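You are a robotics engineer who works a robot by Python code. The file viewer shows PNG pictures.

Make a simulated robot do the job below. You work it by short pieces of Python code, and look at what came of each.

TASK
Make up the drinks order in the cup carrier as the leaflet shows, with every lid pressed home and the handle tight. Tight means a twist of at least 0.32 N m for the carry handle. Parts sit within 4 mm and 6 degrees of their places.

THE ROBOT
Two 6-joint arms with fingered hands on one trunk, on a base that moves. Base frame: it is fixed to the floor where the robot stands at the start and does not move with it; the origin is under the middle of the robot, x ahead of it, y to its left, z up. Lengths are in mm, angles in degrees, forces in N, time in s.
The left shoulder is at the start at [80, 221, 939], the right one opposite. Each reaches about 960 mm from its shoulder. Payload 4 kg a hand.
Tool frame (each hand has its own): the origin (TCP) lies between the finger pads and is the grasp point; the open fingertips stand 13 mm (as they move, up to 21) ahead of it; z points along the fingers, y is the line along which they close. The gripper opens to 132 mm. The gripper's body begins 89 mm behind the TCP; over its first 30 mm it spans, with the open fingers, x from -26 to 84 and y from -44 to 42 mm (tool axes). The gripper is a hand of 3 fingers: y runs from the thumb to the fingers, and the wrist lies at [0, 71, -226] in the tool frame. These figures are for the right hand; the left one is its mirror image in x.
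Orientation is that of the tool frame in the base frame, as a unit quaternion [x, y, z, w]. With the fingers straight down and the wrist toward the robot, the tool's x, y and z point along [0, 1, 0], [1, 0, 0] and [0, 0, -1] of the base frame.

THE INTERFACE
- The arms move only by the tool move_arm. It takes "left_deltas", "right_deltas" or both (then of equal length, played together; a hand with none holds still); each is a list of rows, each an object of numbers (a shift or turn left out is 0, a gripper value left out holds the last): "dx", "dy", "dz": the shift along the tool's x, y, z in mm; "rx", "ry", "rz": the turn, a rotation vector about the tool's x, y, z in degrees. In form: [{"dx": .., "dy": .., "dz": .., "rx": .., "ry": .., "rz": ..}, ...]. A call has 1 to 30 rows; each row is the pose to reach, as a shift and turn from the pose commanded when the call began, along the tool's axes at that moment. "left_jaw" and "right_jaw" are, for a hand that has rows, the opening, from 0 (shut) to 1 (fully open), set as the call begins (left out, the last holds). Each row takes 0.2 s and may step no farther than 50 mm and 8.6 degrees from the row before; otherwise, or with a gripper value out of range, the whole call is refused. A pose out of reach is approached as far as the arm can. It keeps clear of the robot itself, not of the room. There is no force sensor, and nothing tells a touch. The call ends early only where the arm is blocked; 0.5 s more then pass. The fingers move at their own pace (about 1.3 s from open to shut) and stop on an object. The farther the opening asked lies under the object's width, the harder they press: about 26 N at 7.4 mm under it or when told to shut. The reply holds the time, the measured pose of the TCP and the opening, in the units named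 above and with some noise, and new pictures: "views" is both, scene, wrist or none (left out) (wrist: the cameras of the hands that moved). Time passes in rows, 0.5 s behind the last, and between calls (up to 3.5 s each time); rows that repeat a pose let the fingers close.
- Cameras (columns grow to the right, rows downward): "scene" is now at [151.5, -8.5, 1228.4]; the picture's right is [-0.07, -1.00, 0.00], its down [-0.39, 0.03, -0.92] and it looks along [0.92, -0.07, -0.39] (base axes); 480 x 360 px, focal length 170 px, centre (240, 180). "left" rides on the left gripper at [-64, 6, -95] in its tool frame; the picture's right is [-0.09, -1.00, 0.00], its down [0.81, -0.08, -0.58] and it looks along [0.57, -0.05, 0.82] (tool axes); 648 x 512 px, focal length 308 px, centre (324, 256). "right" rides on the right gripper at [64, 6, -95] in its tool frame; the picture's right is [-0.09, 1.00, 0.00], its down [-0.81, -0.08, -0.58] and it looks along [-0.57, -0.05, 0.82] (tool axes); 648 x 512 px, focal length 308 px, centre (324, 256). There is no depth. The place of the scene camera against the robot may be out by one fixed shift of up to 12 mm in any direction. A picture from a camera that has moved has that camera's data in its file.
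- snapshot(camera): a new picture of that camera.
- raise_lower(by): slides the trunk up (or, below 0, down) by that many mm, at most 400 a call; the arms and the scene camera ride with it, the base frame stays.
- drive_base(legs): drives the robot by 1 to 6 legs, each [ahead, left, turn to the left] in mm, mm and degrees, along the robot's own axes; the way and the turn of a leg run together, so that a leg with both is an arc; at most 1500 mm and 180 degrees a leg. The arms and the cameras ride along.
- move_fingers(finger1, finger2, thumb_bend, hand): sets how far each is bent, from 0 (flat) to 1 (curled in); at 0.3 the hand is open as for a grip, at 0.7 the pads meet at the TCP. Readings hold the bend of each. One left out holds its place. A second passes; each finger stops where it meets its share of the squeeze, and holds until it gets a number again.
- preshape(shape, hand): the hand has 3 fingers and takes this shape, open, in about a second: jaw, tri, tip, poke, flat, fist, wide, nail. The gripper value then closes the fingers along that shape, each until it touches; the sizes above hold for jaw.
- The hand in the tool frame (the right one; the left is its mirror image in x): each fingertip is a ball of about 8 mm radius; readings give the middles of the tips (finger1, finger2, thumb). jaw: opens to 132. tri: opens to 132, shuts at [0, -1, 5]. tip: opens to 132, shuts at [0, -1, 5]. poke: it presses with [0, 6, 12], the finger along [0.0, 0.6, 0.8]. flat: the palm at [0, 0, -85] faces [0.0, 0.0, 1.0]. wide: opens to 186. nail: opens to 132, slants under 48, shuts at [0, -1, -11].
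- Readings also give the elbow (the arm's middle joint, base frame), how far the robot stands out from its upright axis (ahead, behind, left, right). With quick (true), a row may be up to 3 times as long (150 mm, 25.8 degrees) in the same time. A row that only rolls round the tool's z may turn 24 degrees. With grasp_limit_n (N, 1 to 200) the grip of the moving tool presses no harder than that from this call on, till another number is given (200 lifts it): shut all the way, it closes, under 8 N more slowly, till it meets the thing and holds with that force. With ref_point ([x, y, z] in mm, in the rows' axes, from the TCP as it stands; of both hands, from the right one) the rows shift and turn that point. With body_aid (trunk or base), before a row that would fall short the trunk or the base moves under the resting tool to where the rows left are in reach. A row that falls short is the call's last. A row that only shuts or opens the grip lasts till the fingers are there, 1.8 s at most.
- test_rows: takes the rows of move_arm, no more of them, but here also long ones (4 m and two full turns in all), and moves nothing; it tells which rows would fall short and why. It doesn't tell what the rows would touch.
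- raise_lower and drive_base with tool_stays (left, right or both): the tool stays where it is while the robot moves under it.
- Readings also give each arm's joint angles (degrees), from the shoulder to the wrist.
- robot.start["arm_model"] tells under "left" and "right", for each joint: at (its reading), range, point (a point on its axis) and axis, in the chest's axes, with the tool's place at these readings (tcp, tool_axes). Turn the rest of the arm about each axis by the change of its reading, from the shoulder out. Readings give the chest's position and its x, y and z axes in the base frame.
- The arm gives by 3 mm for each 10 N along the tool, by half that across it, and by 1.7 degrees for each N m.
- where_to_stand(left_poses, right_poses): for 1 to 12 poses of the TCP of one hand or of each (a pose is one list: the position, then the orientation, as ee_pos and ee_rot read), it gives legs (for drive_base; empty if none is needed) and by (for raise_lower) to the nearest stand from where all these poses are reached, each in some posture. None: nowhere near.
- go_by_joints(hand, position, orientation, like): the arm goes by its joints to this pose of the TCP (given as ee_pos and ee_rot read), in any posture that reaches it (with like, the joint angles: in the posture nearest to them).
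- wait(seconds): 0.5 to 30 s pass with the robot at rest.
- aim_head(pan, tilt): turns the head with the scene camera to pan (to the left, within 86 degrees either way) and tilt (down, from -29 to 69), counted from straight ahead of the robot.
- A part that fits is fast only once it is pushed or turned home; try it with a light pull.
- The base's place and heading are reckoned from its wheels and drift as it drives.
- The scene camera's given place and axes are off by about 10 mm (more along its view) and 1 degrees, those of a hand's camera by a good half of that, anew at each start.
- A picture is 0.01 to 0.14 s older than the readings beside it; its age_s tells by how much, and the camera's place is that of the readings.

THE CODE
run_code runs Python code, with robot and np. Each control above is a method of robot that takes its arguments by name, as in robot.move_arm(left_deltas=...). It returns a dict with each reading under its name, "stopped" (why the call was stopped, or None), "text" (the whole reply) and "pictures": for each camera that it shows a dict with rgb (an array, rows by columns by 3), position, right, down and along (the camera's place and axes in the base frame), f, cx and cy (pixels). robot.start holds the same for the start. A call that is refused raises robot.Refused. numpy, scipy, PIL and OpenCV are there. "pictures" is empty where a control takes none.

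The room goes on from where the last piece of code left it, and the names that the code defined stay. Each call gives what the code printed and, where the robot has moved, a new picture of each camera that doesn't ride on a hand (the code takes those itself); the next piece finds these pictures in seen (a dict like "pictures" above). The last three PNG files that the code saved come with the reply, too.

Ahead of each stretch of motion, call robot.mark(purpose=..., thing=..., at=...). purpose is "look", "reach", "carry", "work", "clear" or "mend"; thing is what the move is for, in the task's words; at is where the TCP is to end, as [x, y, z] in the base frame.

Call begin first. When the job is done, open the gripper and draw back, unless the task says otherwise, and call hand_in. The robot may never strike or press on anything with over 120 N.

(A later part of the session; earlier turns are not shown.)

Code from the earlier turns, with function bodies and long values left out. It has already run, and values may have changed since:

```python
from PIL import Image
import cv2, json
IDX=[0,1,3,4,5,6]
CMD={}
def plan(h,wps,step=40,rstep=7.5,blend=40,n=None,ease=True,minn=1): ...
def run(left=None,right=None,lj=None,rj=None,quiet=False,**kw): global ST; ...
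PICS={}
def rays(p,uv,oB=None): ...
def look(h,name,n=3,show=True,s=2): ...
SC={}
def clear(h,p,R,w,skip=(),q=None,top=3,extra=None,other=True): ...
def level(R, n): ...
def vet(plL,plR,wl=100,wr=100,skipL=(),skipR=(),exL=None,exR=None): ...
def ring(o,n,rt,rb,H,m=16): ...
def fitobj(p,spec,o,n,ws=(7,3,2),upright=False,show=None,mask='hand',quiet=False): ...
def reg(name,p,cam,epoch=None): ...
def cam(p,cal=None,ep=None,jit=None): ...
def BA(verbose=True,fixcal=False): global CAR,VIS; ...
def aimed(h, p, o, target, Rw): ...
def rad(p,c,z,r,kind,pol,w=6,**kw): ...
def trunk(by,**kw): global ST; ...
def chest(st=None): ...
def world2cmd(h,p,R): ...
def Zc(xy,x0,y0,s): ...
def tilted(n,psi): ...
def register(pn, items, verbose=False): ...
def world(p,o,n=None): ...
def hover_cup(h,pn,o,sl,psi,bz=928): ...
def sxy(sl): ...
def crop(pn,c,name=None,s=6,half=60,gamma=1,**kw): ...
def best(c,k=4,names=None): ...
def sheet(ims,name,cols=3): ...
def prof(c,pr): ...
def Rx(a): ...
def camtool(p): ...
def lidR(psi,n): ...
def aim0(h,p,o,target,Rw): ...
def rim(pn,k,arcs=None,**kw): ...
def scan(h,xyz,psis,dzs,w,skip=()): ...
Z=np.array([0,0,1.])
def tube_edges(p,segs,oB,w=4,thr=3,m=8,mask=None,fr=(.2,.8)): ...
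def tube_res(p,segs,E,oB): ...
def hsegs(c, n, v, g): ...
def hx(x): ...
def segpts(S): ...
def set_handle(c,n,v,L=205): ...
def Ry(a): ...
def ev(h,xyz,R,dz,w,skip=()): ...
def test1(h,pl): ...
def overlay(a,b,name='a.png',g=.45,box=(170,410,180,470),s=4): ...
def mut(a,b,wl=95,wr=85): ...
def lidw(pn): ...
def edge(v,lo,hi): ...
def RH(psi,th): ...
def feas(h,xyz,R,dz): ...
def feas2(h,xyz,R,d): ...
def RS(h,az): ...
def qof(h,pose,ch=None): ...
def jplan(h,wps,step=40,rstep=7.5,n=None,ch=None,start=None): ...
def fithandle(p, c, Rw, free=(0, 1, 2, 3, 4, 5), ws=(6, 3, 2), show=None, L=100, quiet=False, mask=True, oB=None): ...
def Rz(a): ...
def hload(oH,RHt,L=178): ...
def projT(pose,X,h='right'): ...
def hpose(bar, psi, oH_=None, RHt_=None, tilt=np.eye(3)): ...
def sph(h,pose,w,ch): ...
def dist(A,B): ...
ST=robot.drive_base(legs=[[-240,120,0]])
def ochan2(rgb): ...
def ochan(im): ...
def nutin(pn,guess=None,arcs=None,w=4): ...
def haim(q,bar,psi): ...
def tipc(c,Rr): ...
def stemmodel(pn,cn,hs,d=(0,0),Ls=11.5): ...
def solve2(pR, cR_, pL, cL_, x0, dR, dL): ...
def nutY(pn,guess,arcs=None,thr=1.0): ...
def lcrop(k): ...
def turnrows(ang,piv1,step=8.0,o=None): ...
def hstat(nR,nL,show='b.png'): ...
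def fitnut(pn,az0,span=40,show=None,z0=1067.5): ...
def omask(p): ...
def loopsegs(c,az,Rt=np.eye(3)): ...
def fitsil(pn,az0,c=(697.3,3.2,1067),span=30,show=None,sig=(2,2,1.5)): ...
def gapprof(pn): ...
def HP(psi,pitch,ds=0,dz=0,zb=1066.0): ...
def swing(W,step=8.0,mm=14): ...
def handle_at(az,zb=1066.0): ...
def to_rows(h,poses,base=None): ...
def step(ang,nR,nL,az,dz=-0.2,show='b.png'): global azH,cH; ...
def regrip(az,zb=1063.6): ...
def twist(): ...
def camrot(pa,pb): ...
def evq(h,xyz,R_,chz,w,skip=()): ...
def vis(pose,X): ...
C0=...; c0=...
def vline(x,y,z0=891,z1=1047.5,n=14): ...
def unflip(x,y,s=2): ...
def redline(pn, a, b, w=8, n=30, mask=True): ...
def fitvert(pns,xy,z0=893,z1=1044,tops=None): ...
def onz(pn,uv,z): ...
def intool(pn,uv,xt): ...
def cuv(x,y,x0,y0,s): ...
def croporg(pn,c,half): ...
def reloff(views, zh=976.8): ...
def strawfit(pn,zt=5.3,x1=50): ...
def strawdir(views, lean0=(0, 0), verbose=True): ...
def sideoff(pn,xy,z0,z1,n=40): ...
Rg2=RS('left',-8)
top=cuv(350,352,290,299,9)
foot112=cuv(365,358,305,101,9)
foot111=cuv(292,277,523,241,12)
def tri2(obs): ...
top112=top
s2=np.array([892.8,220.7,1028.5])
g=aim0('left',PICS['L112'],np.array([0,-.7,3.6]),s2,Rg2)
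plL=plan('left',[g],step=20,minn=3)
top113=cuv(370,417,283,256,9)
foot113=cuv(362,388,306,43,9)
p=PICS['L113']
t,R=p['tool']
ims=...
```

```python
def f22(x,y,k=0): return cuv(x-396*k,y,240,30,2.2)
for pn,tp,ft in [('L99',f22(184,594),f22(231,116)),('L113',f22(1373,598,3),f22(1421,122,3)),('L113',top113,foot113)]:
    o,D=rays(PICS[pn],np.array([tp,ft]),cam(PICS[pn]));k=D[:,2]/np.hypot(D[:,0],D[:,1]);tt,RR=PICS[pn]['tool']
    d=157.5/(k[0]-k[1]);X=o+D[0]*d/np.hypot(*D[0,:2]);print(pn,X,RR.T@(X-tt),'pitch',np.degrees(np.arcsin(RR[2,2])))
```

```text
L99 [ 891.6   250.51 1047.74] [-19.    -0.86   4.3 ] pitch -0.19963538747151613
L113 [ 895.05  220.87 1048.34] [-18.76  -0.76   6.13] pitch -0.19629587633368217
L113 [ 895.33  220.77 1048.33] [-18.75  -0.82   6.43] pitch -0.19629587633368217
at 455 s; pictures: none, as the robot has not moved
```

```python
p0,R0=CMD['left'];g=(p0+R0[:,2]*2.8-Z*.2,R0)
robot.mark(purpose='reach',thing='straw',at=[float(v) for v in g[0]])
run(left=[g])
look('left','L114',n=3,show=False)
run(left=[g],lj=0,grasp_limit_n=5)
look('left','L115',n=3);print(ST['left_fingertips'],ST['left_grip_width'])
ims=[cv2.resize(np.ascontiguousarray(PICS[k]['rgb'][::-1,::-1][30:350,240:420]),None,fx=2.2,fy=2.2,interpolation=cv2.INTER_CUBIC) for k in ['L100','L114','L115']]
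Image.fromarray(np.hstack(ims)).save('a.png');strawfit('L115',3.5)
```

```text
left cmd [ 898.41  221.68 1025.56] d cam [-5.17  0.2   4.25] d rd [-5.61 -0.28  4.64] rot d [-0.25 -0.09  0.28] [-0.35 -0.04  0.31] w 16.7 q [ 11.2  30.1  74.1  84.3 -68.6  15.4]
left cmd [ 898.41  221.68 1025.56] d cam [-5.23  0.24  4.49] d rd [-5.71 -0.18  4.84] rot d [-0.23 -0.12  0.3 ] [-0.19 -0.05  0.31] w 3.2 q [ 11.2  30.1  74.2  84.3 -68.6  15.4]
[[-12.0, 9.6, 4.7], [11.9, 8.8, 5.9], [0.2, -12.2, 4.7]] 3.2
L115 40 y at TCP -1.94 slope deg 0.18 rms 0.33
at 457 s; pictures: scene, l.png, a.png
```

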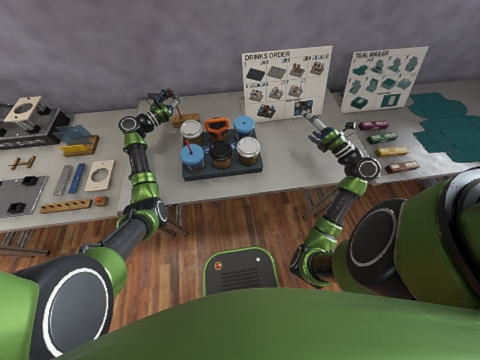

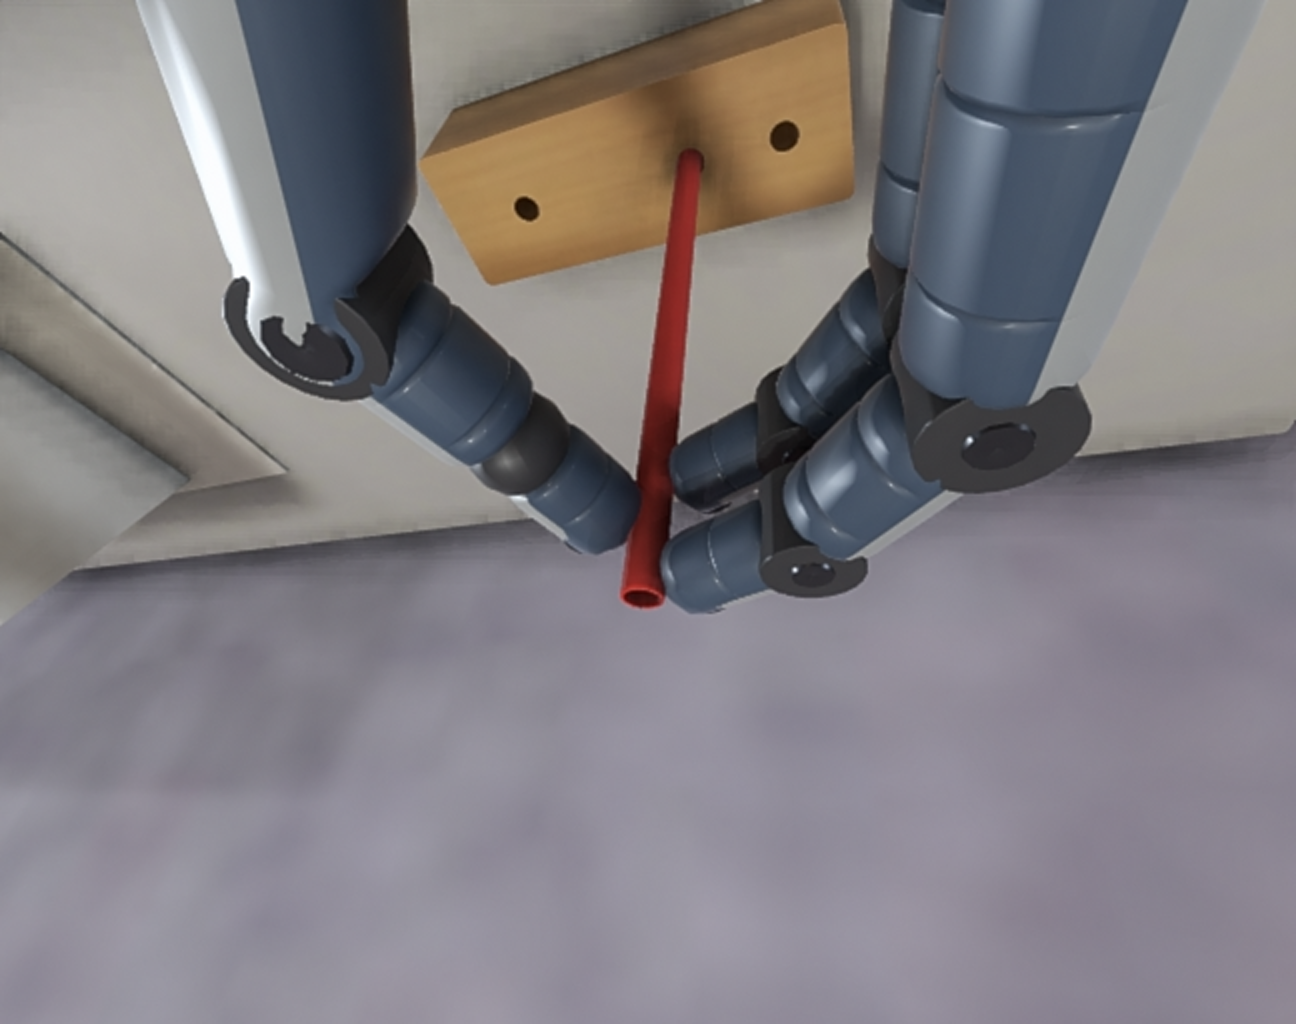

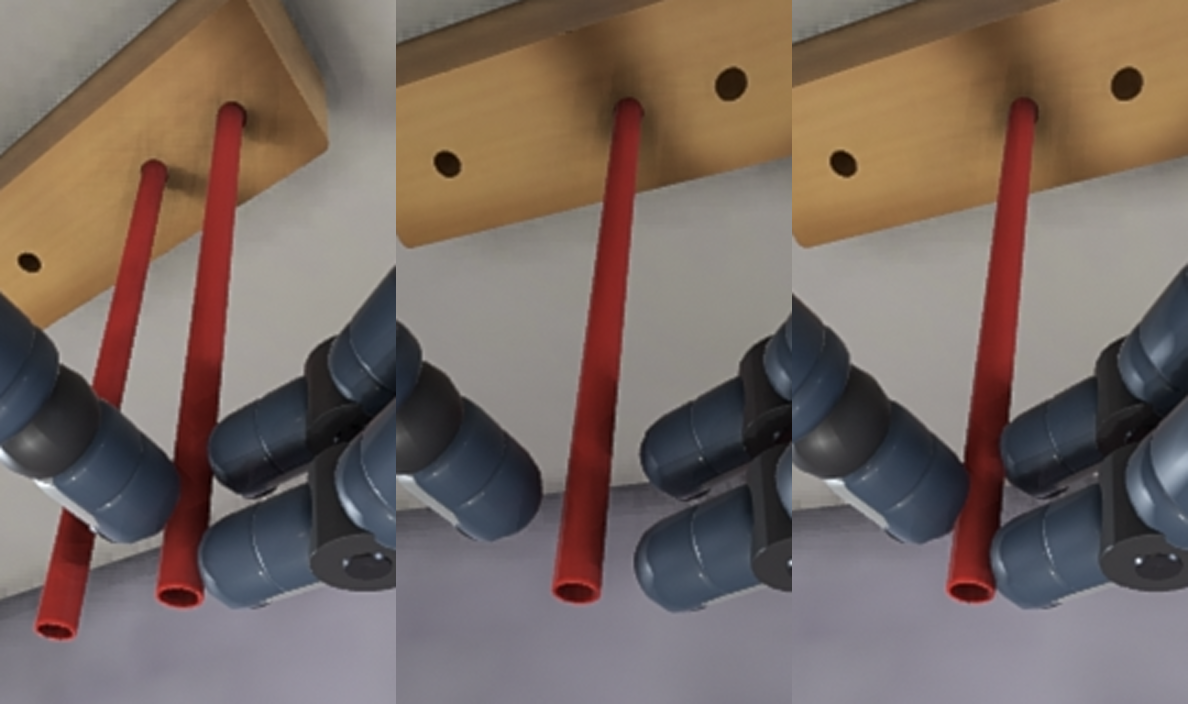

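```python
p0,R0=CMD['left'];SC.pop('st2',None)
up=p0+np.array([0,0,75.])
plL=[(p0+Z*d,R0) for d in (6,18,35,55,70,75)]
print(test1('left',plL))
robot.mark(purpose='carry',thing='straw',at=[777.,-102.,1168.])
run(left=plL)
look('left','L116',n=4);print(ST['left_grip_width']);strawfit('L116',3.5)
t,R=PICS['L116']['tool'];tipg=t+R@[172.6,-2,3.5]
crop('L116',tipg,s=12,half=30,name='c.png');print(croporg('L116',tipg,30))
```

```text
ok
left cmd [ 898.41  221.68 1100.56] d cam [-5.19  0.89  3.94] d rd [-5.81  1.62  4.84] rot d [-0.28 -0.08  0.24] [-0.19 -0.05  0.31] w 3.2 q [ 11.3  33.   82.2  80.3 -70.2  27. ]
3.2
L116 40 y at TCP -2.06 slope deg -0.65 rms 0.31
(317, 27)
at 458 s; pictures: scene, l.png, c.png
```

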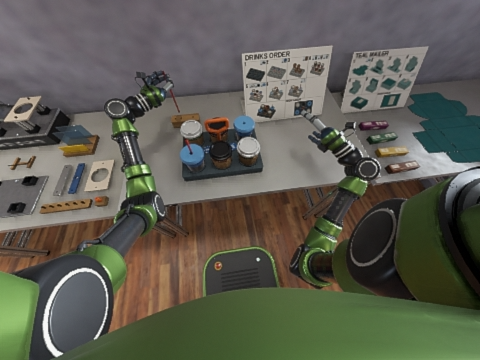

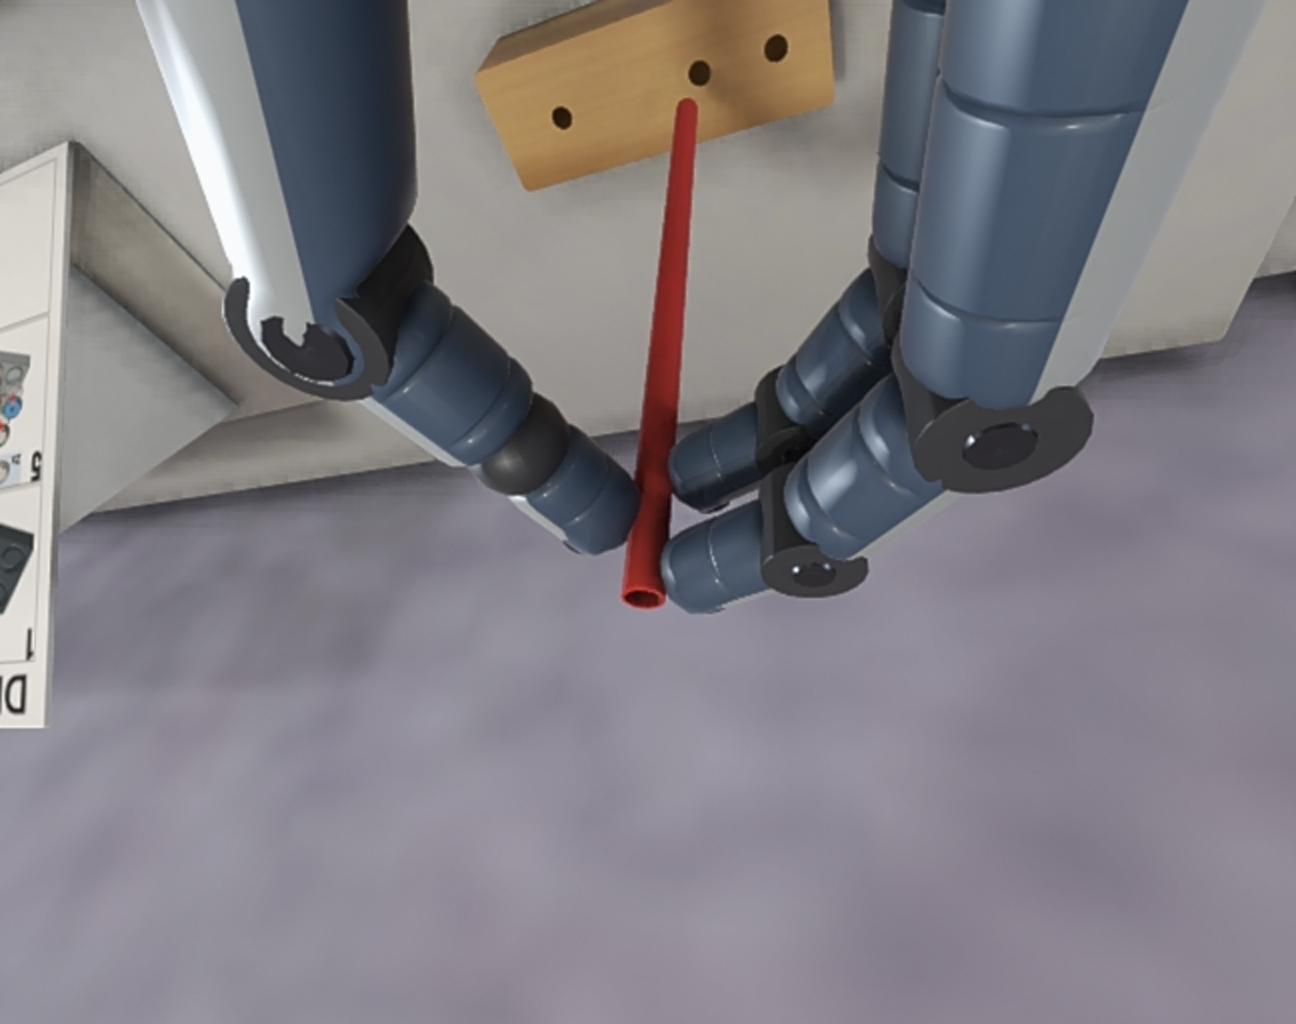

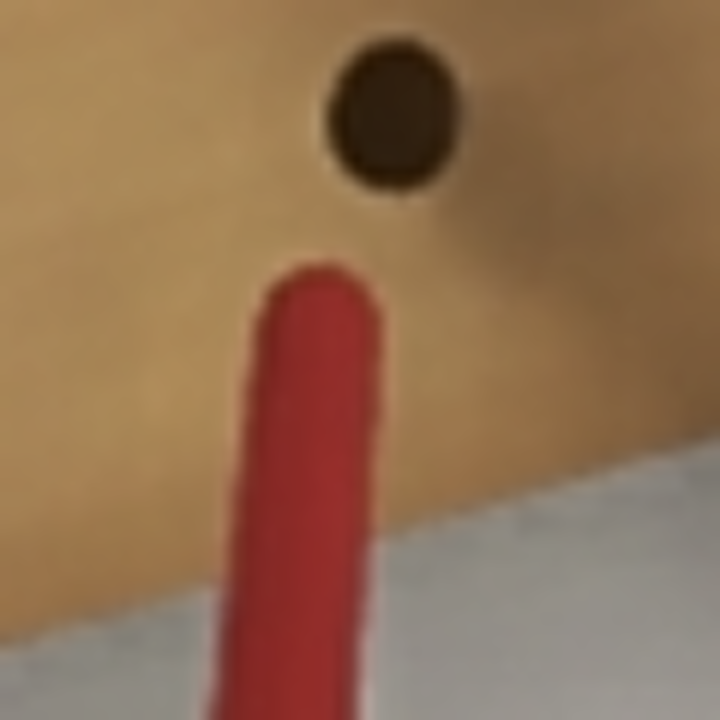

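```python
tipuv2=cuv(320,332,317,27,12);tipT2=intool('L116',tipuv2,172.5);topT2=intool('L116',f22(971,589,2),-18.4);print(tipT2,topT2)
ax2=topT2-tipT2;ax2/=np.linalg.norm(ax2);print(ax2)
exS=np.c_[np.linspace(topT2,tipT2,24),np.full(24,3.5)]
Rb=level(RS('left',36),ax2)
pe=np.array([779.8,-100.5,998.])-Rb@tipT2;print(pe)
W=[(np.array([888,205,1160.]),RS('left',-5)),(np.array([850,70,1182.]),RS('left',14)),(np.array([795,-70,1180.]),RS('left',32)),(pe,Rb)]
plL=plan('left',W,step=42,blend=40)
for p,R in plL: print(np.round(p),np.round(qof('left',(p,R),(c0,C0))[IDX]),clear('left',p,R,6,('table',),top=2,extra=exS))
print(vet(plL,None,6,113,exL=exS))
```

```text
[172.5   -4.48   1.69] [-18.4   -1.71   3.86]
[-1.    0.01  0.01]
[ 775.68 -101.05 1170.52]
[ 895.  217. 1118.] [ 10.  34.  83.  79. -69.  29.] [(47.6, 'block', 'load'), (106.4, 'lBL', 'palm')]
[ 889.  203. 1147.] [  9.  33.  89.  74. -67.  36.] [(77.3, 'block', 'load'), (111.0, 'lBL', 'load')]
[ 878.  170. 1166.] [  4.  30.  97.  65. -61.  44.] [(93.8, 'lBL', 'load'), (94.6, 'cBL', 'load')]
[ 867.  132. 1172.] [ -3.  27. 103.  52. -55.  53.] [(80.2, 'lBL', 'load'), (81.1, 'st1', 'wrist')]
[ 856.   93. 1178.] [-10.  26. 107.  38. -50.  64.] [(64.7, 'st1', 'wrist'), (71.4, 'hl0', 'palm')]
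[ 844.   56. 1181.] [-17.  25. 109.  22. -47.  75.] [(53.0, 'lBM', 'load'), (58.3, 'cBM', 'load')]
[ 830.   18. 1181.] [-25.  25. 110.   5. -45.  87.] [(34.8, 'lBM', 'load'), (43.1, 'cBM', 'load')]
[ 815.  -19. 1181.] [-32.  26. 108. -12. -45.  99.] [(31.8, 'lBM', 'load'), (40.5, 'cBM', 'load')]
[ 800.  -56. 1179.] [-38.  27. 105. -28. -46. 110.] [(26.4, 'lBR', 'load'), (41.5, 'cBR', 'load')]
[ 785.  -86. 1175.] [-44.  29. 101. -40. -48. 119.] [(22.0, 'lBR', 'load'), (37.0, 'cBR', 'load')]
[ 776. -101. 1171.] [-46.  29.  99. -46. -50. 123.] [(17.5, 'lBR', 'load'), (32.5, 'cBR', 'load')]
left rows 11 worst err 0.0 min margin 37.4
left clearance [(17.5, 'lBR', 'load', 10), (31.8, 'lBM', 'load', 7), (32.5, 'cBR', 'load', 10), (40.5, 'cBM', 'load', 7)]
between arms (np.float64(95.5), 10)
True
at 458 s; pictures: scene
```

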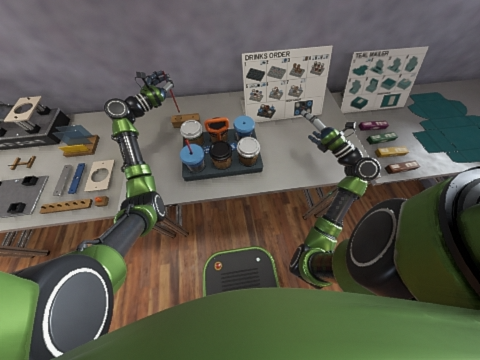

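```python
pe=np.array([779.8,-100.5,993.])-Rb@tipT2
W[-1]=(pe,Rb);plL=plan('left',W,step=42,blend=40)
if vet(plL,None,6,113,exL=exS):
    robot.mark(purpose='carry',thing='straw',at=[float(pe[0]),float(pe[1]),1035.])
    run(left=plL)
    look('left','L117',n=4);look('right','R143',n=6);print(ST['left_grip_width']);strawfit('L117',3.5)
    c=[779.8,-100.5,984]
    a=crop('L117',c,s=12,half=30);b=crop('R143',c,s=12,half=30);Image.fromarray(np.hstack([a,b])).save('c.png');print(croporg('L117',c,30),croporg('R143',c,30))
```

```text
left rows 11 worst err 0.0 min margin 37.4
left clearance [(12.5, 'lBR', 'load', 10), (27.5, 'cBR', 'load', 10), (31.9, 'lBM', 'load', 7), (40.6, 'cBM', 'load', 7)]
between arms (np.float64(93.2), 10)
left cmd [ 775.68 -101.05 1165.52] d cam [-5.43  0.95  2.2 ] d rd [-4.78  1.45  3.28] rot d [-0.25 -0.52 -0.06] [-0.29 -0.48 -0.01] w 2.9 q [-46.5  28.4 101.1 -46.9 -49.7 123.4]
2.9
L117 40 y at TCP -2.14 slope deg -0.16 rms 0.46
(311, 22) (347, 195)
at 462 s; pictures: scene, l.png, r.png, c.png
```

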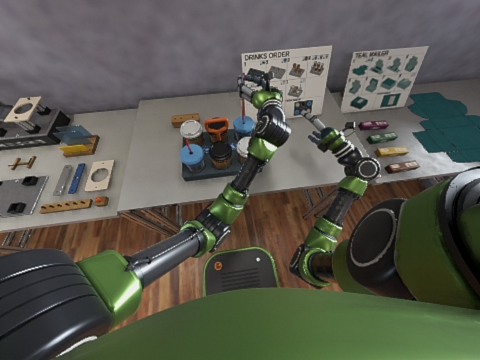

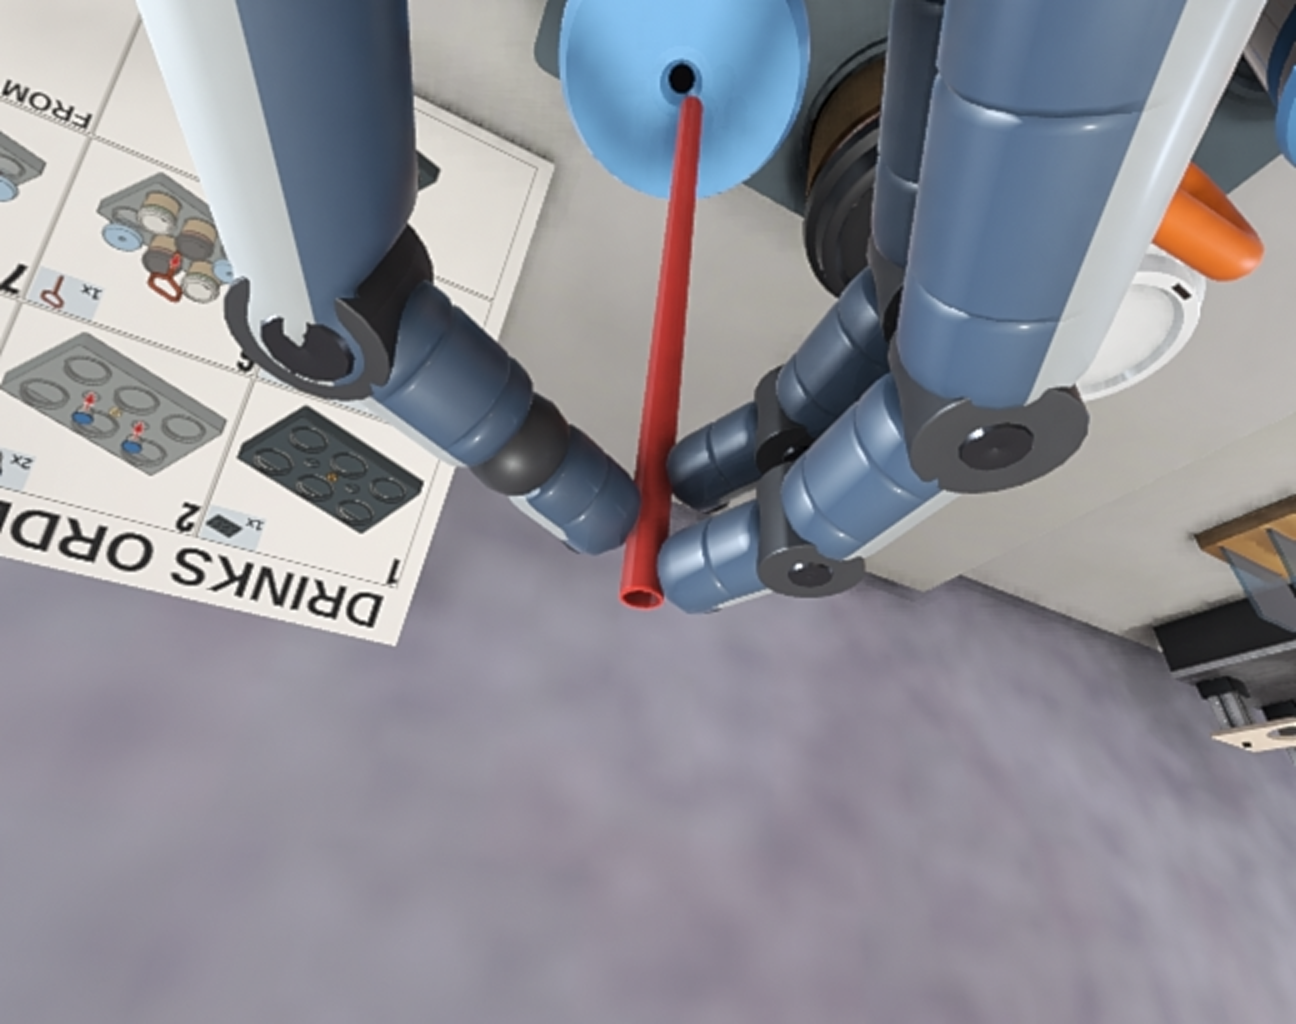

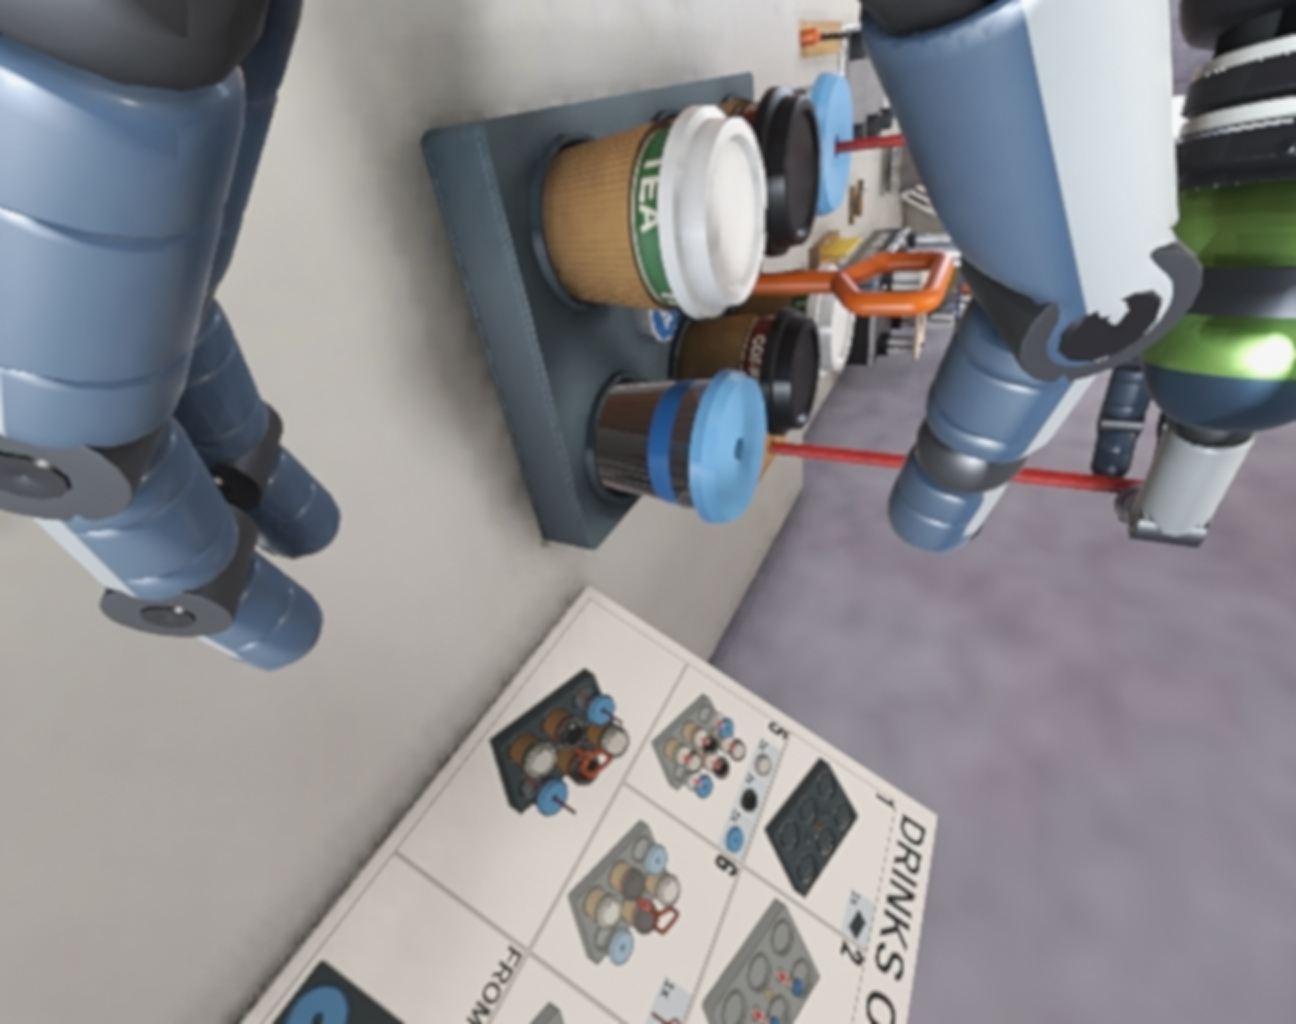

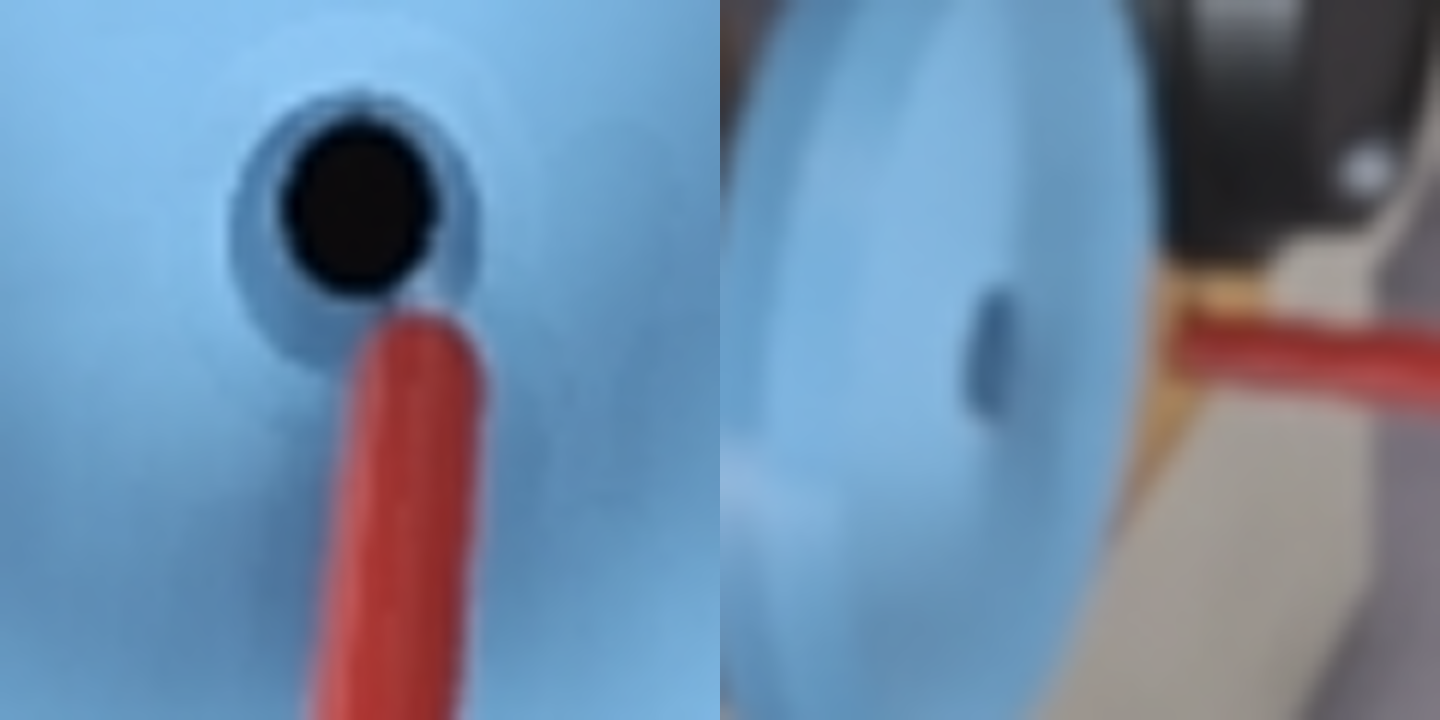

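```python
hl=cuv(355,234,311,22,12);tl=cuv(418,381,311,22,12);hr=cuv(992-720,356,347,195,12);tr=cuv(1186-720,346,347,195,12)
H0,off=reloff([('L117',hl,tl),('R143',hr,tr)])
t,R=PICS['L117']['tool'];tipT2=intool('L117',tl,172.5);print('tip in tool',tipT2,'tip world',t+R@tipT2,'minus hole',t+R@tipT2-H0)
print('throat',onz('L117',cuv(358,206,311,22,12),973))
a=crop('L117',t+R@topT2,s=12,half=25,name='c.png');print(croporg('L117',t+R@topT2,25))
xy=(H0+off)[:2]
dv=strawdir([('L117',xy,1000,1140),('R143',(776.5,-98),1000,1062)])
for z0,z1 in [(1000,1062),(1125,1165)]:
    z,e,s=sideoff('R143',(776.5,-98),z0,z1,14);print(s,np.round(z),np.round(e,1))
z,e,s=sideoff('R143',(776.5,-98),1000,1165,60);print(len(z),'slope',np.degrees(np.polyfit(z,e,1)[0]))
```

```text
hole [ 776.88 -103.59  976.8 ] tip-hole [-2.3   4.08 18.62] [ 0.16 -0.1   0.08  0.51]
tip in tool [172.5   -2.98   1.09] tip world [774.57 -99.44 995.24] minus hole [-2.31  4.15 18.44]
throat [ 776.82 -103.67  973.  ]
(296, 272)
L117 40 lean seen 0.07 towards [ 0.52 -0.85]
R143 40 lean seen 0.11 towards [ 0.93 -0.38]
lean deg [ 0.11 -0.01]
[ 0.93 -0.38  0.  ] [1000. 1005. 1010. 1014. 1019. 1024. 1029. 1033. 1038. 1043. 1048. 1052. 1057. 1062.] [0.3 0.7 0.8 0.7 0.7 0.7 0.7 0.9 0.6 0.8 0.7 0.7 0.7 0.9]
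[ 0.93 -0.38  0.  ] [1125. 1128. 1131. 1134. 1137. 1140. 1144. 1147. 1150. 1153. 1156. 1159. 1162.] [1.1 0.8 1.  1.1 0.9 0.9 0.9 0.9 0.9 0.7 0.4 0.4 0.3]
40 slope 0.03817891752397946
at 462 s; pictures: c.png
```

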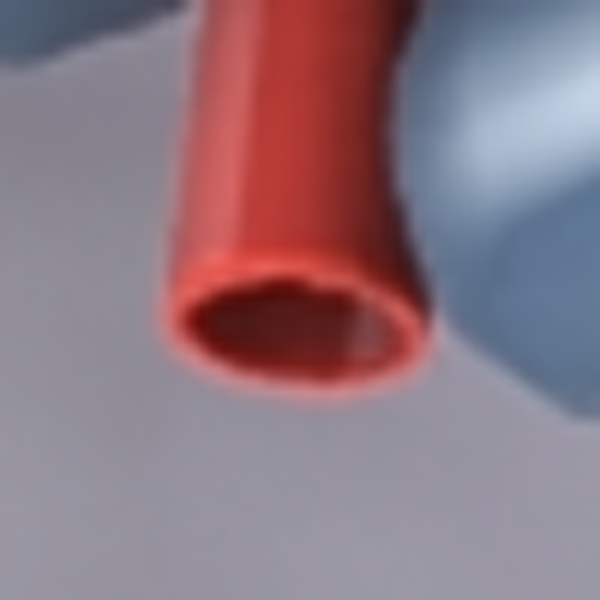

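```python
p0,R0=CMD['left'];pHov=p0+np.array([2.3,-4.1,0]);zHov=PICS['L117']['tool'][0][2]
plL=[(p0+np.array([1.6,-2.9,-3]),R0)]+[(pHov-Z*d,R0) for d in (7,12,17,22,29,39,50,56)]
print(test1('left',plL))
robot.mark(purpose='carry',thing='straw',at=[float(pHov[0]),float(pHov[1]),1035.])
run(left=plL)
look('left','L118',n=4);look('right','R144',n=6,show=False);print(ST['left_grip_width']);strawfit('L118',3.3)
c=[777,-103.6,980]
a=crop('L118',c,s=12,half=30);b=crop('R144',[779.8,-100.5,984],s=12,half=30);Image.fromarray(np.hstack([a,b])).save('c.png');print(croporg('L118',c,30))
strawdir([('L118',(777,-103.6),982,1090),('R144',(779.8,-100.5),982,1062)])
```

```text
ok
left cmd [ 777.98 -105.15 1109.52] d cam [-4.06  1.05  2.27] d rd [-5.18  0.75  4.18] rot d [-0.11 -0.34 -0.03] [-0.22 -0.46  0.07] w 2.9 q [-46.6  25.   96.2 -52.8 -44.4 132. ]
2.9
L118 40 y at TCP -2.10 slope deg -0.22 rms 0.44
(313, 51)
L118 40 lean seen -0.33 towards [-0.52  0.85]
R144 37 lean seen 0.22 towards [ 0.92 -0.39]
lean deg [ 0.1  -0.32]
at 464 s; pictures: scene, l.png, c.png
```

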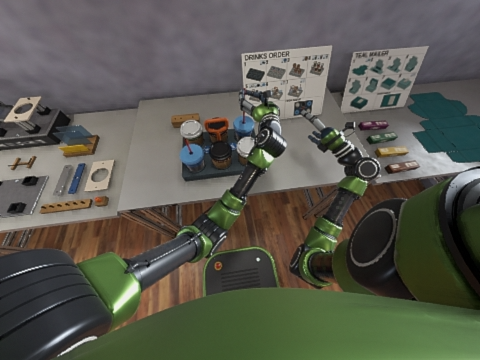

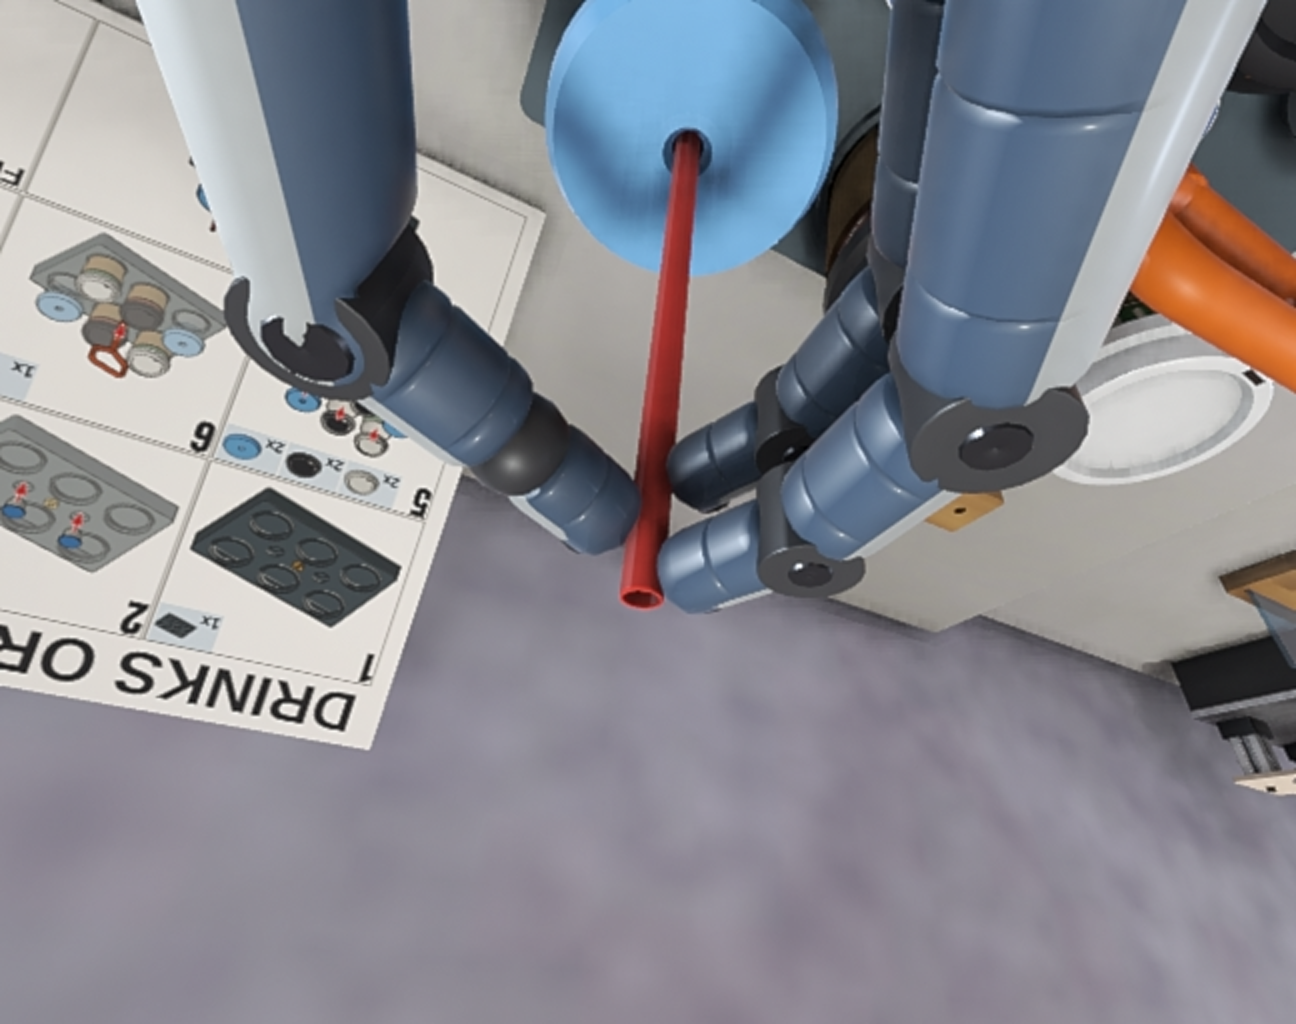

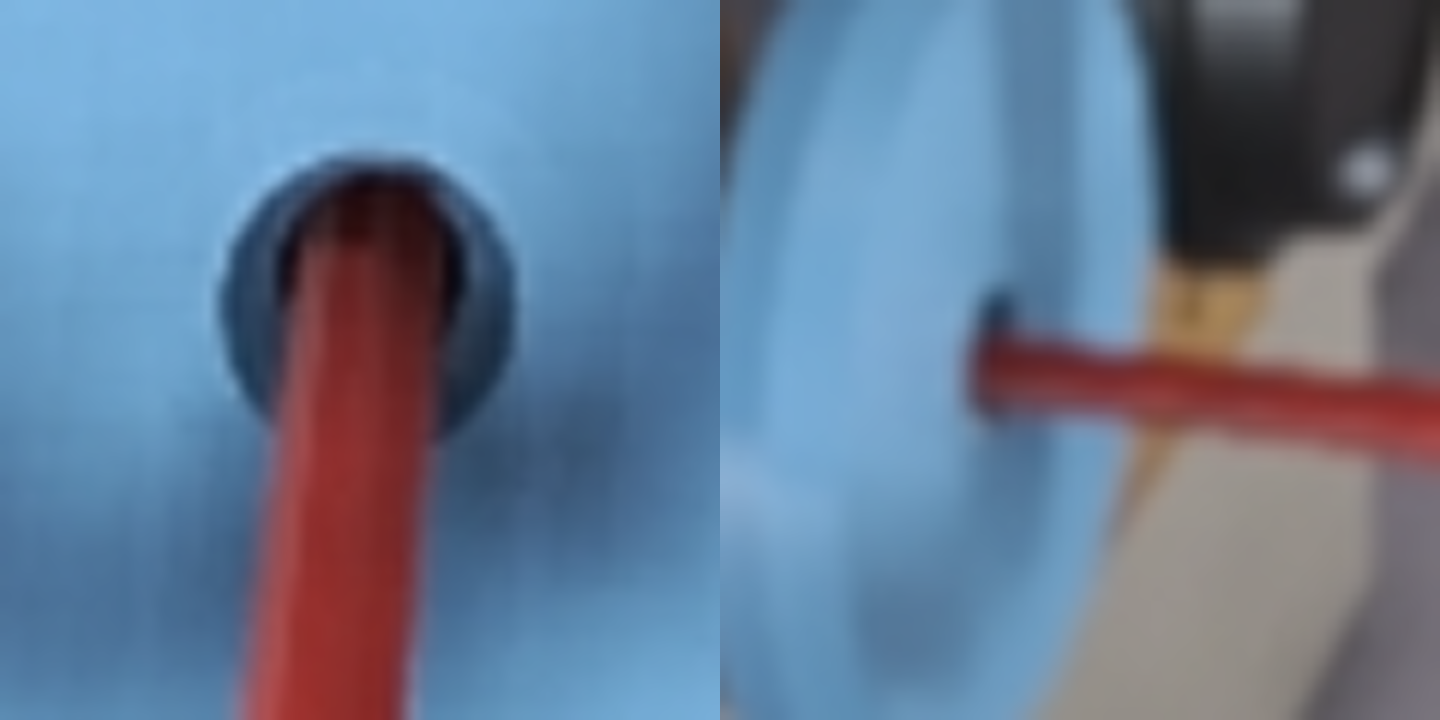

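```python
t,R=PICS['L118']['tool'];H1=onz('L118',cuv(368,310,313,51,12),976.8);hT=R.T@(H1-t);topT2=intool('L117',cuv(298,327,296,272,12),-18.4)
sT=topT2+(tipT2-topT2)*(hT[0]-topT2[0])/(tipT2[0]-topT2[0]);print('hole',H1,hT,'straw there',sT,'world off',R@(sT-hT),'tip z',(t+R@tipT2)[2],topT2)
z,e,s=sideoff('R144',onz('R144',hr,978)[:2],984,1062,20);print(s,np.round(e,1))
p0,R0=CMD['left']
for dz in (20,40,60,75,78):
    p=t-Z*dz+[2.9,3.1,0];print(dz,p,clear('left',p,R,6,('table',),q=qof('left',(p0-Z*dz,R0),(c0,C0)),top=4),clear('left',p,R,26,('table',),top=2))
```

```text
hole [ 775.88 -104.18  976.8 ] [134.97  -2.5   -0.49] straw there [134.97  -2.79   1.84] world off [2.06 1.13 0.03] tip z 939.2983876815523 [-18.4   -1.99   4.91]
[ 0.92 -0.39  0.  ] [1.2 1.3 0.8 0.4 1.2 1.3 1.3 1.2 1.2 1.3 1.4 1.4 1.2 1.5 1.3 1.3 1.3 1.3 1.3]
20 [ 776.82 -101.   1091.78] [(38.0, 'hl0', 'fingerP'), (38.0, 'hl1', 'fingerP'), (59.1, 'hl3', 'fingerP'), (63.4, 'lFR', 'palm')] [(37.0, 'hl0', 'fingerM'), (37.0, 'hl1', 'fingerM')]
40 [ 776.82 -101.   1071.78] [(35.8, 'hl1', 'fingerP'), (36.0, 'hl0', 'fingerP'), (43.8, 'lFR', 'palm'), (46.4, 'hl3', 'fingerP')] [(34.7, 'hl1', 'fingerM'), (34.9, 'hl0', 'fingerM')]
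60 [ 776.82 -101.   1051.78] [(24.3, 'lFR', 'palm'), (35.8, 'hl1', 'fingerP'), (36.0, 'cFR', 'palm'), (36.2, 'hl0', 'fingerP')] [(24.3, 'lFR', 'palm'), (34.7, 'hl1', 'fingerM')]
75 [ 776.82 -101.   1036.78] [(10.0, 'lFR', 'palm'), (21.4, 'cFR', 'palm'), (35.8, 'hl1', 'fingerP'), (35.8, 'hl3', 'fingerP')] [(10.0, 'lFR', 'palm'), (21.4, 'cFR', 'palm')]
78 [ 776.82 -101.   1033.78] [(7.2, 'lFR', 'palm'), (18.5, 'cFR', 'palm'), (33.9, 'lBR', 'fingerM'), (35.9, 'hl1', 'fingerP')] [(7.2, 'lFR', 'palm'), (18.5, 'cFR', 'palm')]
at 464 s; pictures: none, as the robot has not moved
```

```python
p0,R0=CMD['left'];dl=np.array([-1.8,-.9,0])
plL=[(p0+dl*f-Z*d,R0) for f,d in [(.5,9),(.7,26),(.85,44),(.95,59),(1,69),(1,73)]]
print(test1('left',plL))
robot.mark(purpose='carry',thing='straw',at=[float(v) for v in plL[-1][0]])
run(left=plL)
look('left','L119',n=4);look('right','R145',n=6);print(ST['left_grip_width']);strawfit('L119',3.8,x1=45)
c=[776,-104,980]
a=crop('L119',c,s=12,half=30);b=crop('R145',[779.8,-100.5,984],s=12,half=30);Image.fromarray(np.hstack([a,b])).save('c.png');print(croporg('L119',c,30))
strawdir([('L119',(776,-104),982,1020),('R145',(779.8,-100.5),984,1015)])
t,R=PICS['L119']['tool'];print('tip',t+R@tipT2)
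```

```text
ok
left cmd [ 776.18 -106.05 1036.52] d cam [-4.46  0.59  4.39] d rd [-4.48  0.65  4.88] rot d [-0.07 -0.4   0.05] [-0.22 -0.46  0.07] w 2.9 q [-46.9  21.2  89.4 -63.3 -38.9 146. ]
2.9
L119 40 y at TCP -2.13 slope deg -0.20 rms 0.46
(306, 125)
L119 40 lean seen -0.57 towards [-0.52  0.85]
R145 25 lean seen 0.71 towards [ 0.92 -0.39]
lean deg [ 0.65 -0.27]
tip [ 775.69 -104.27  868.43]
at 466 s; pictures: scene, l.png, r.png, c.png
```

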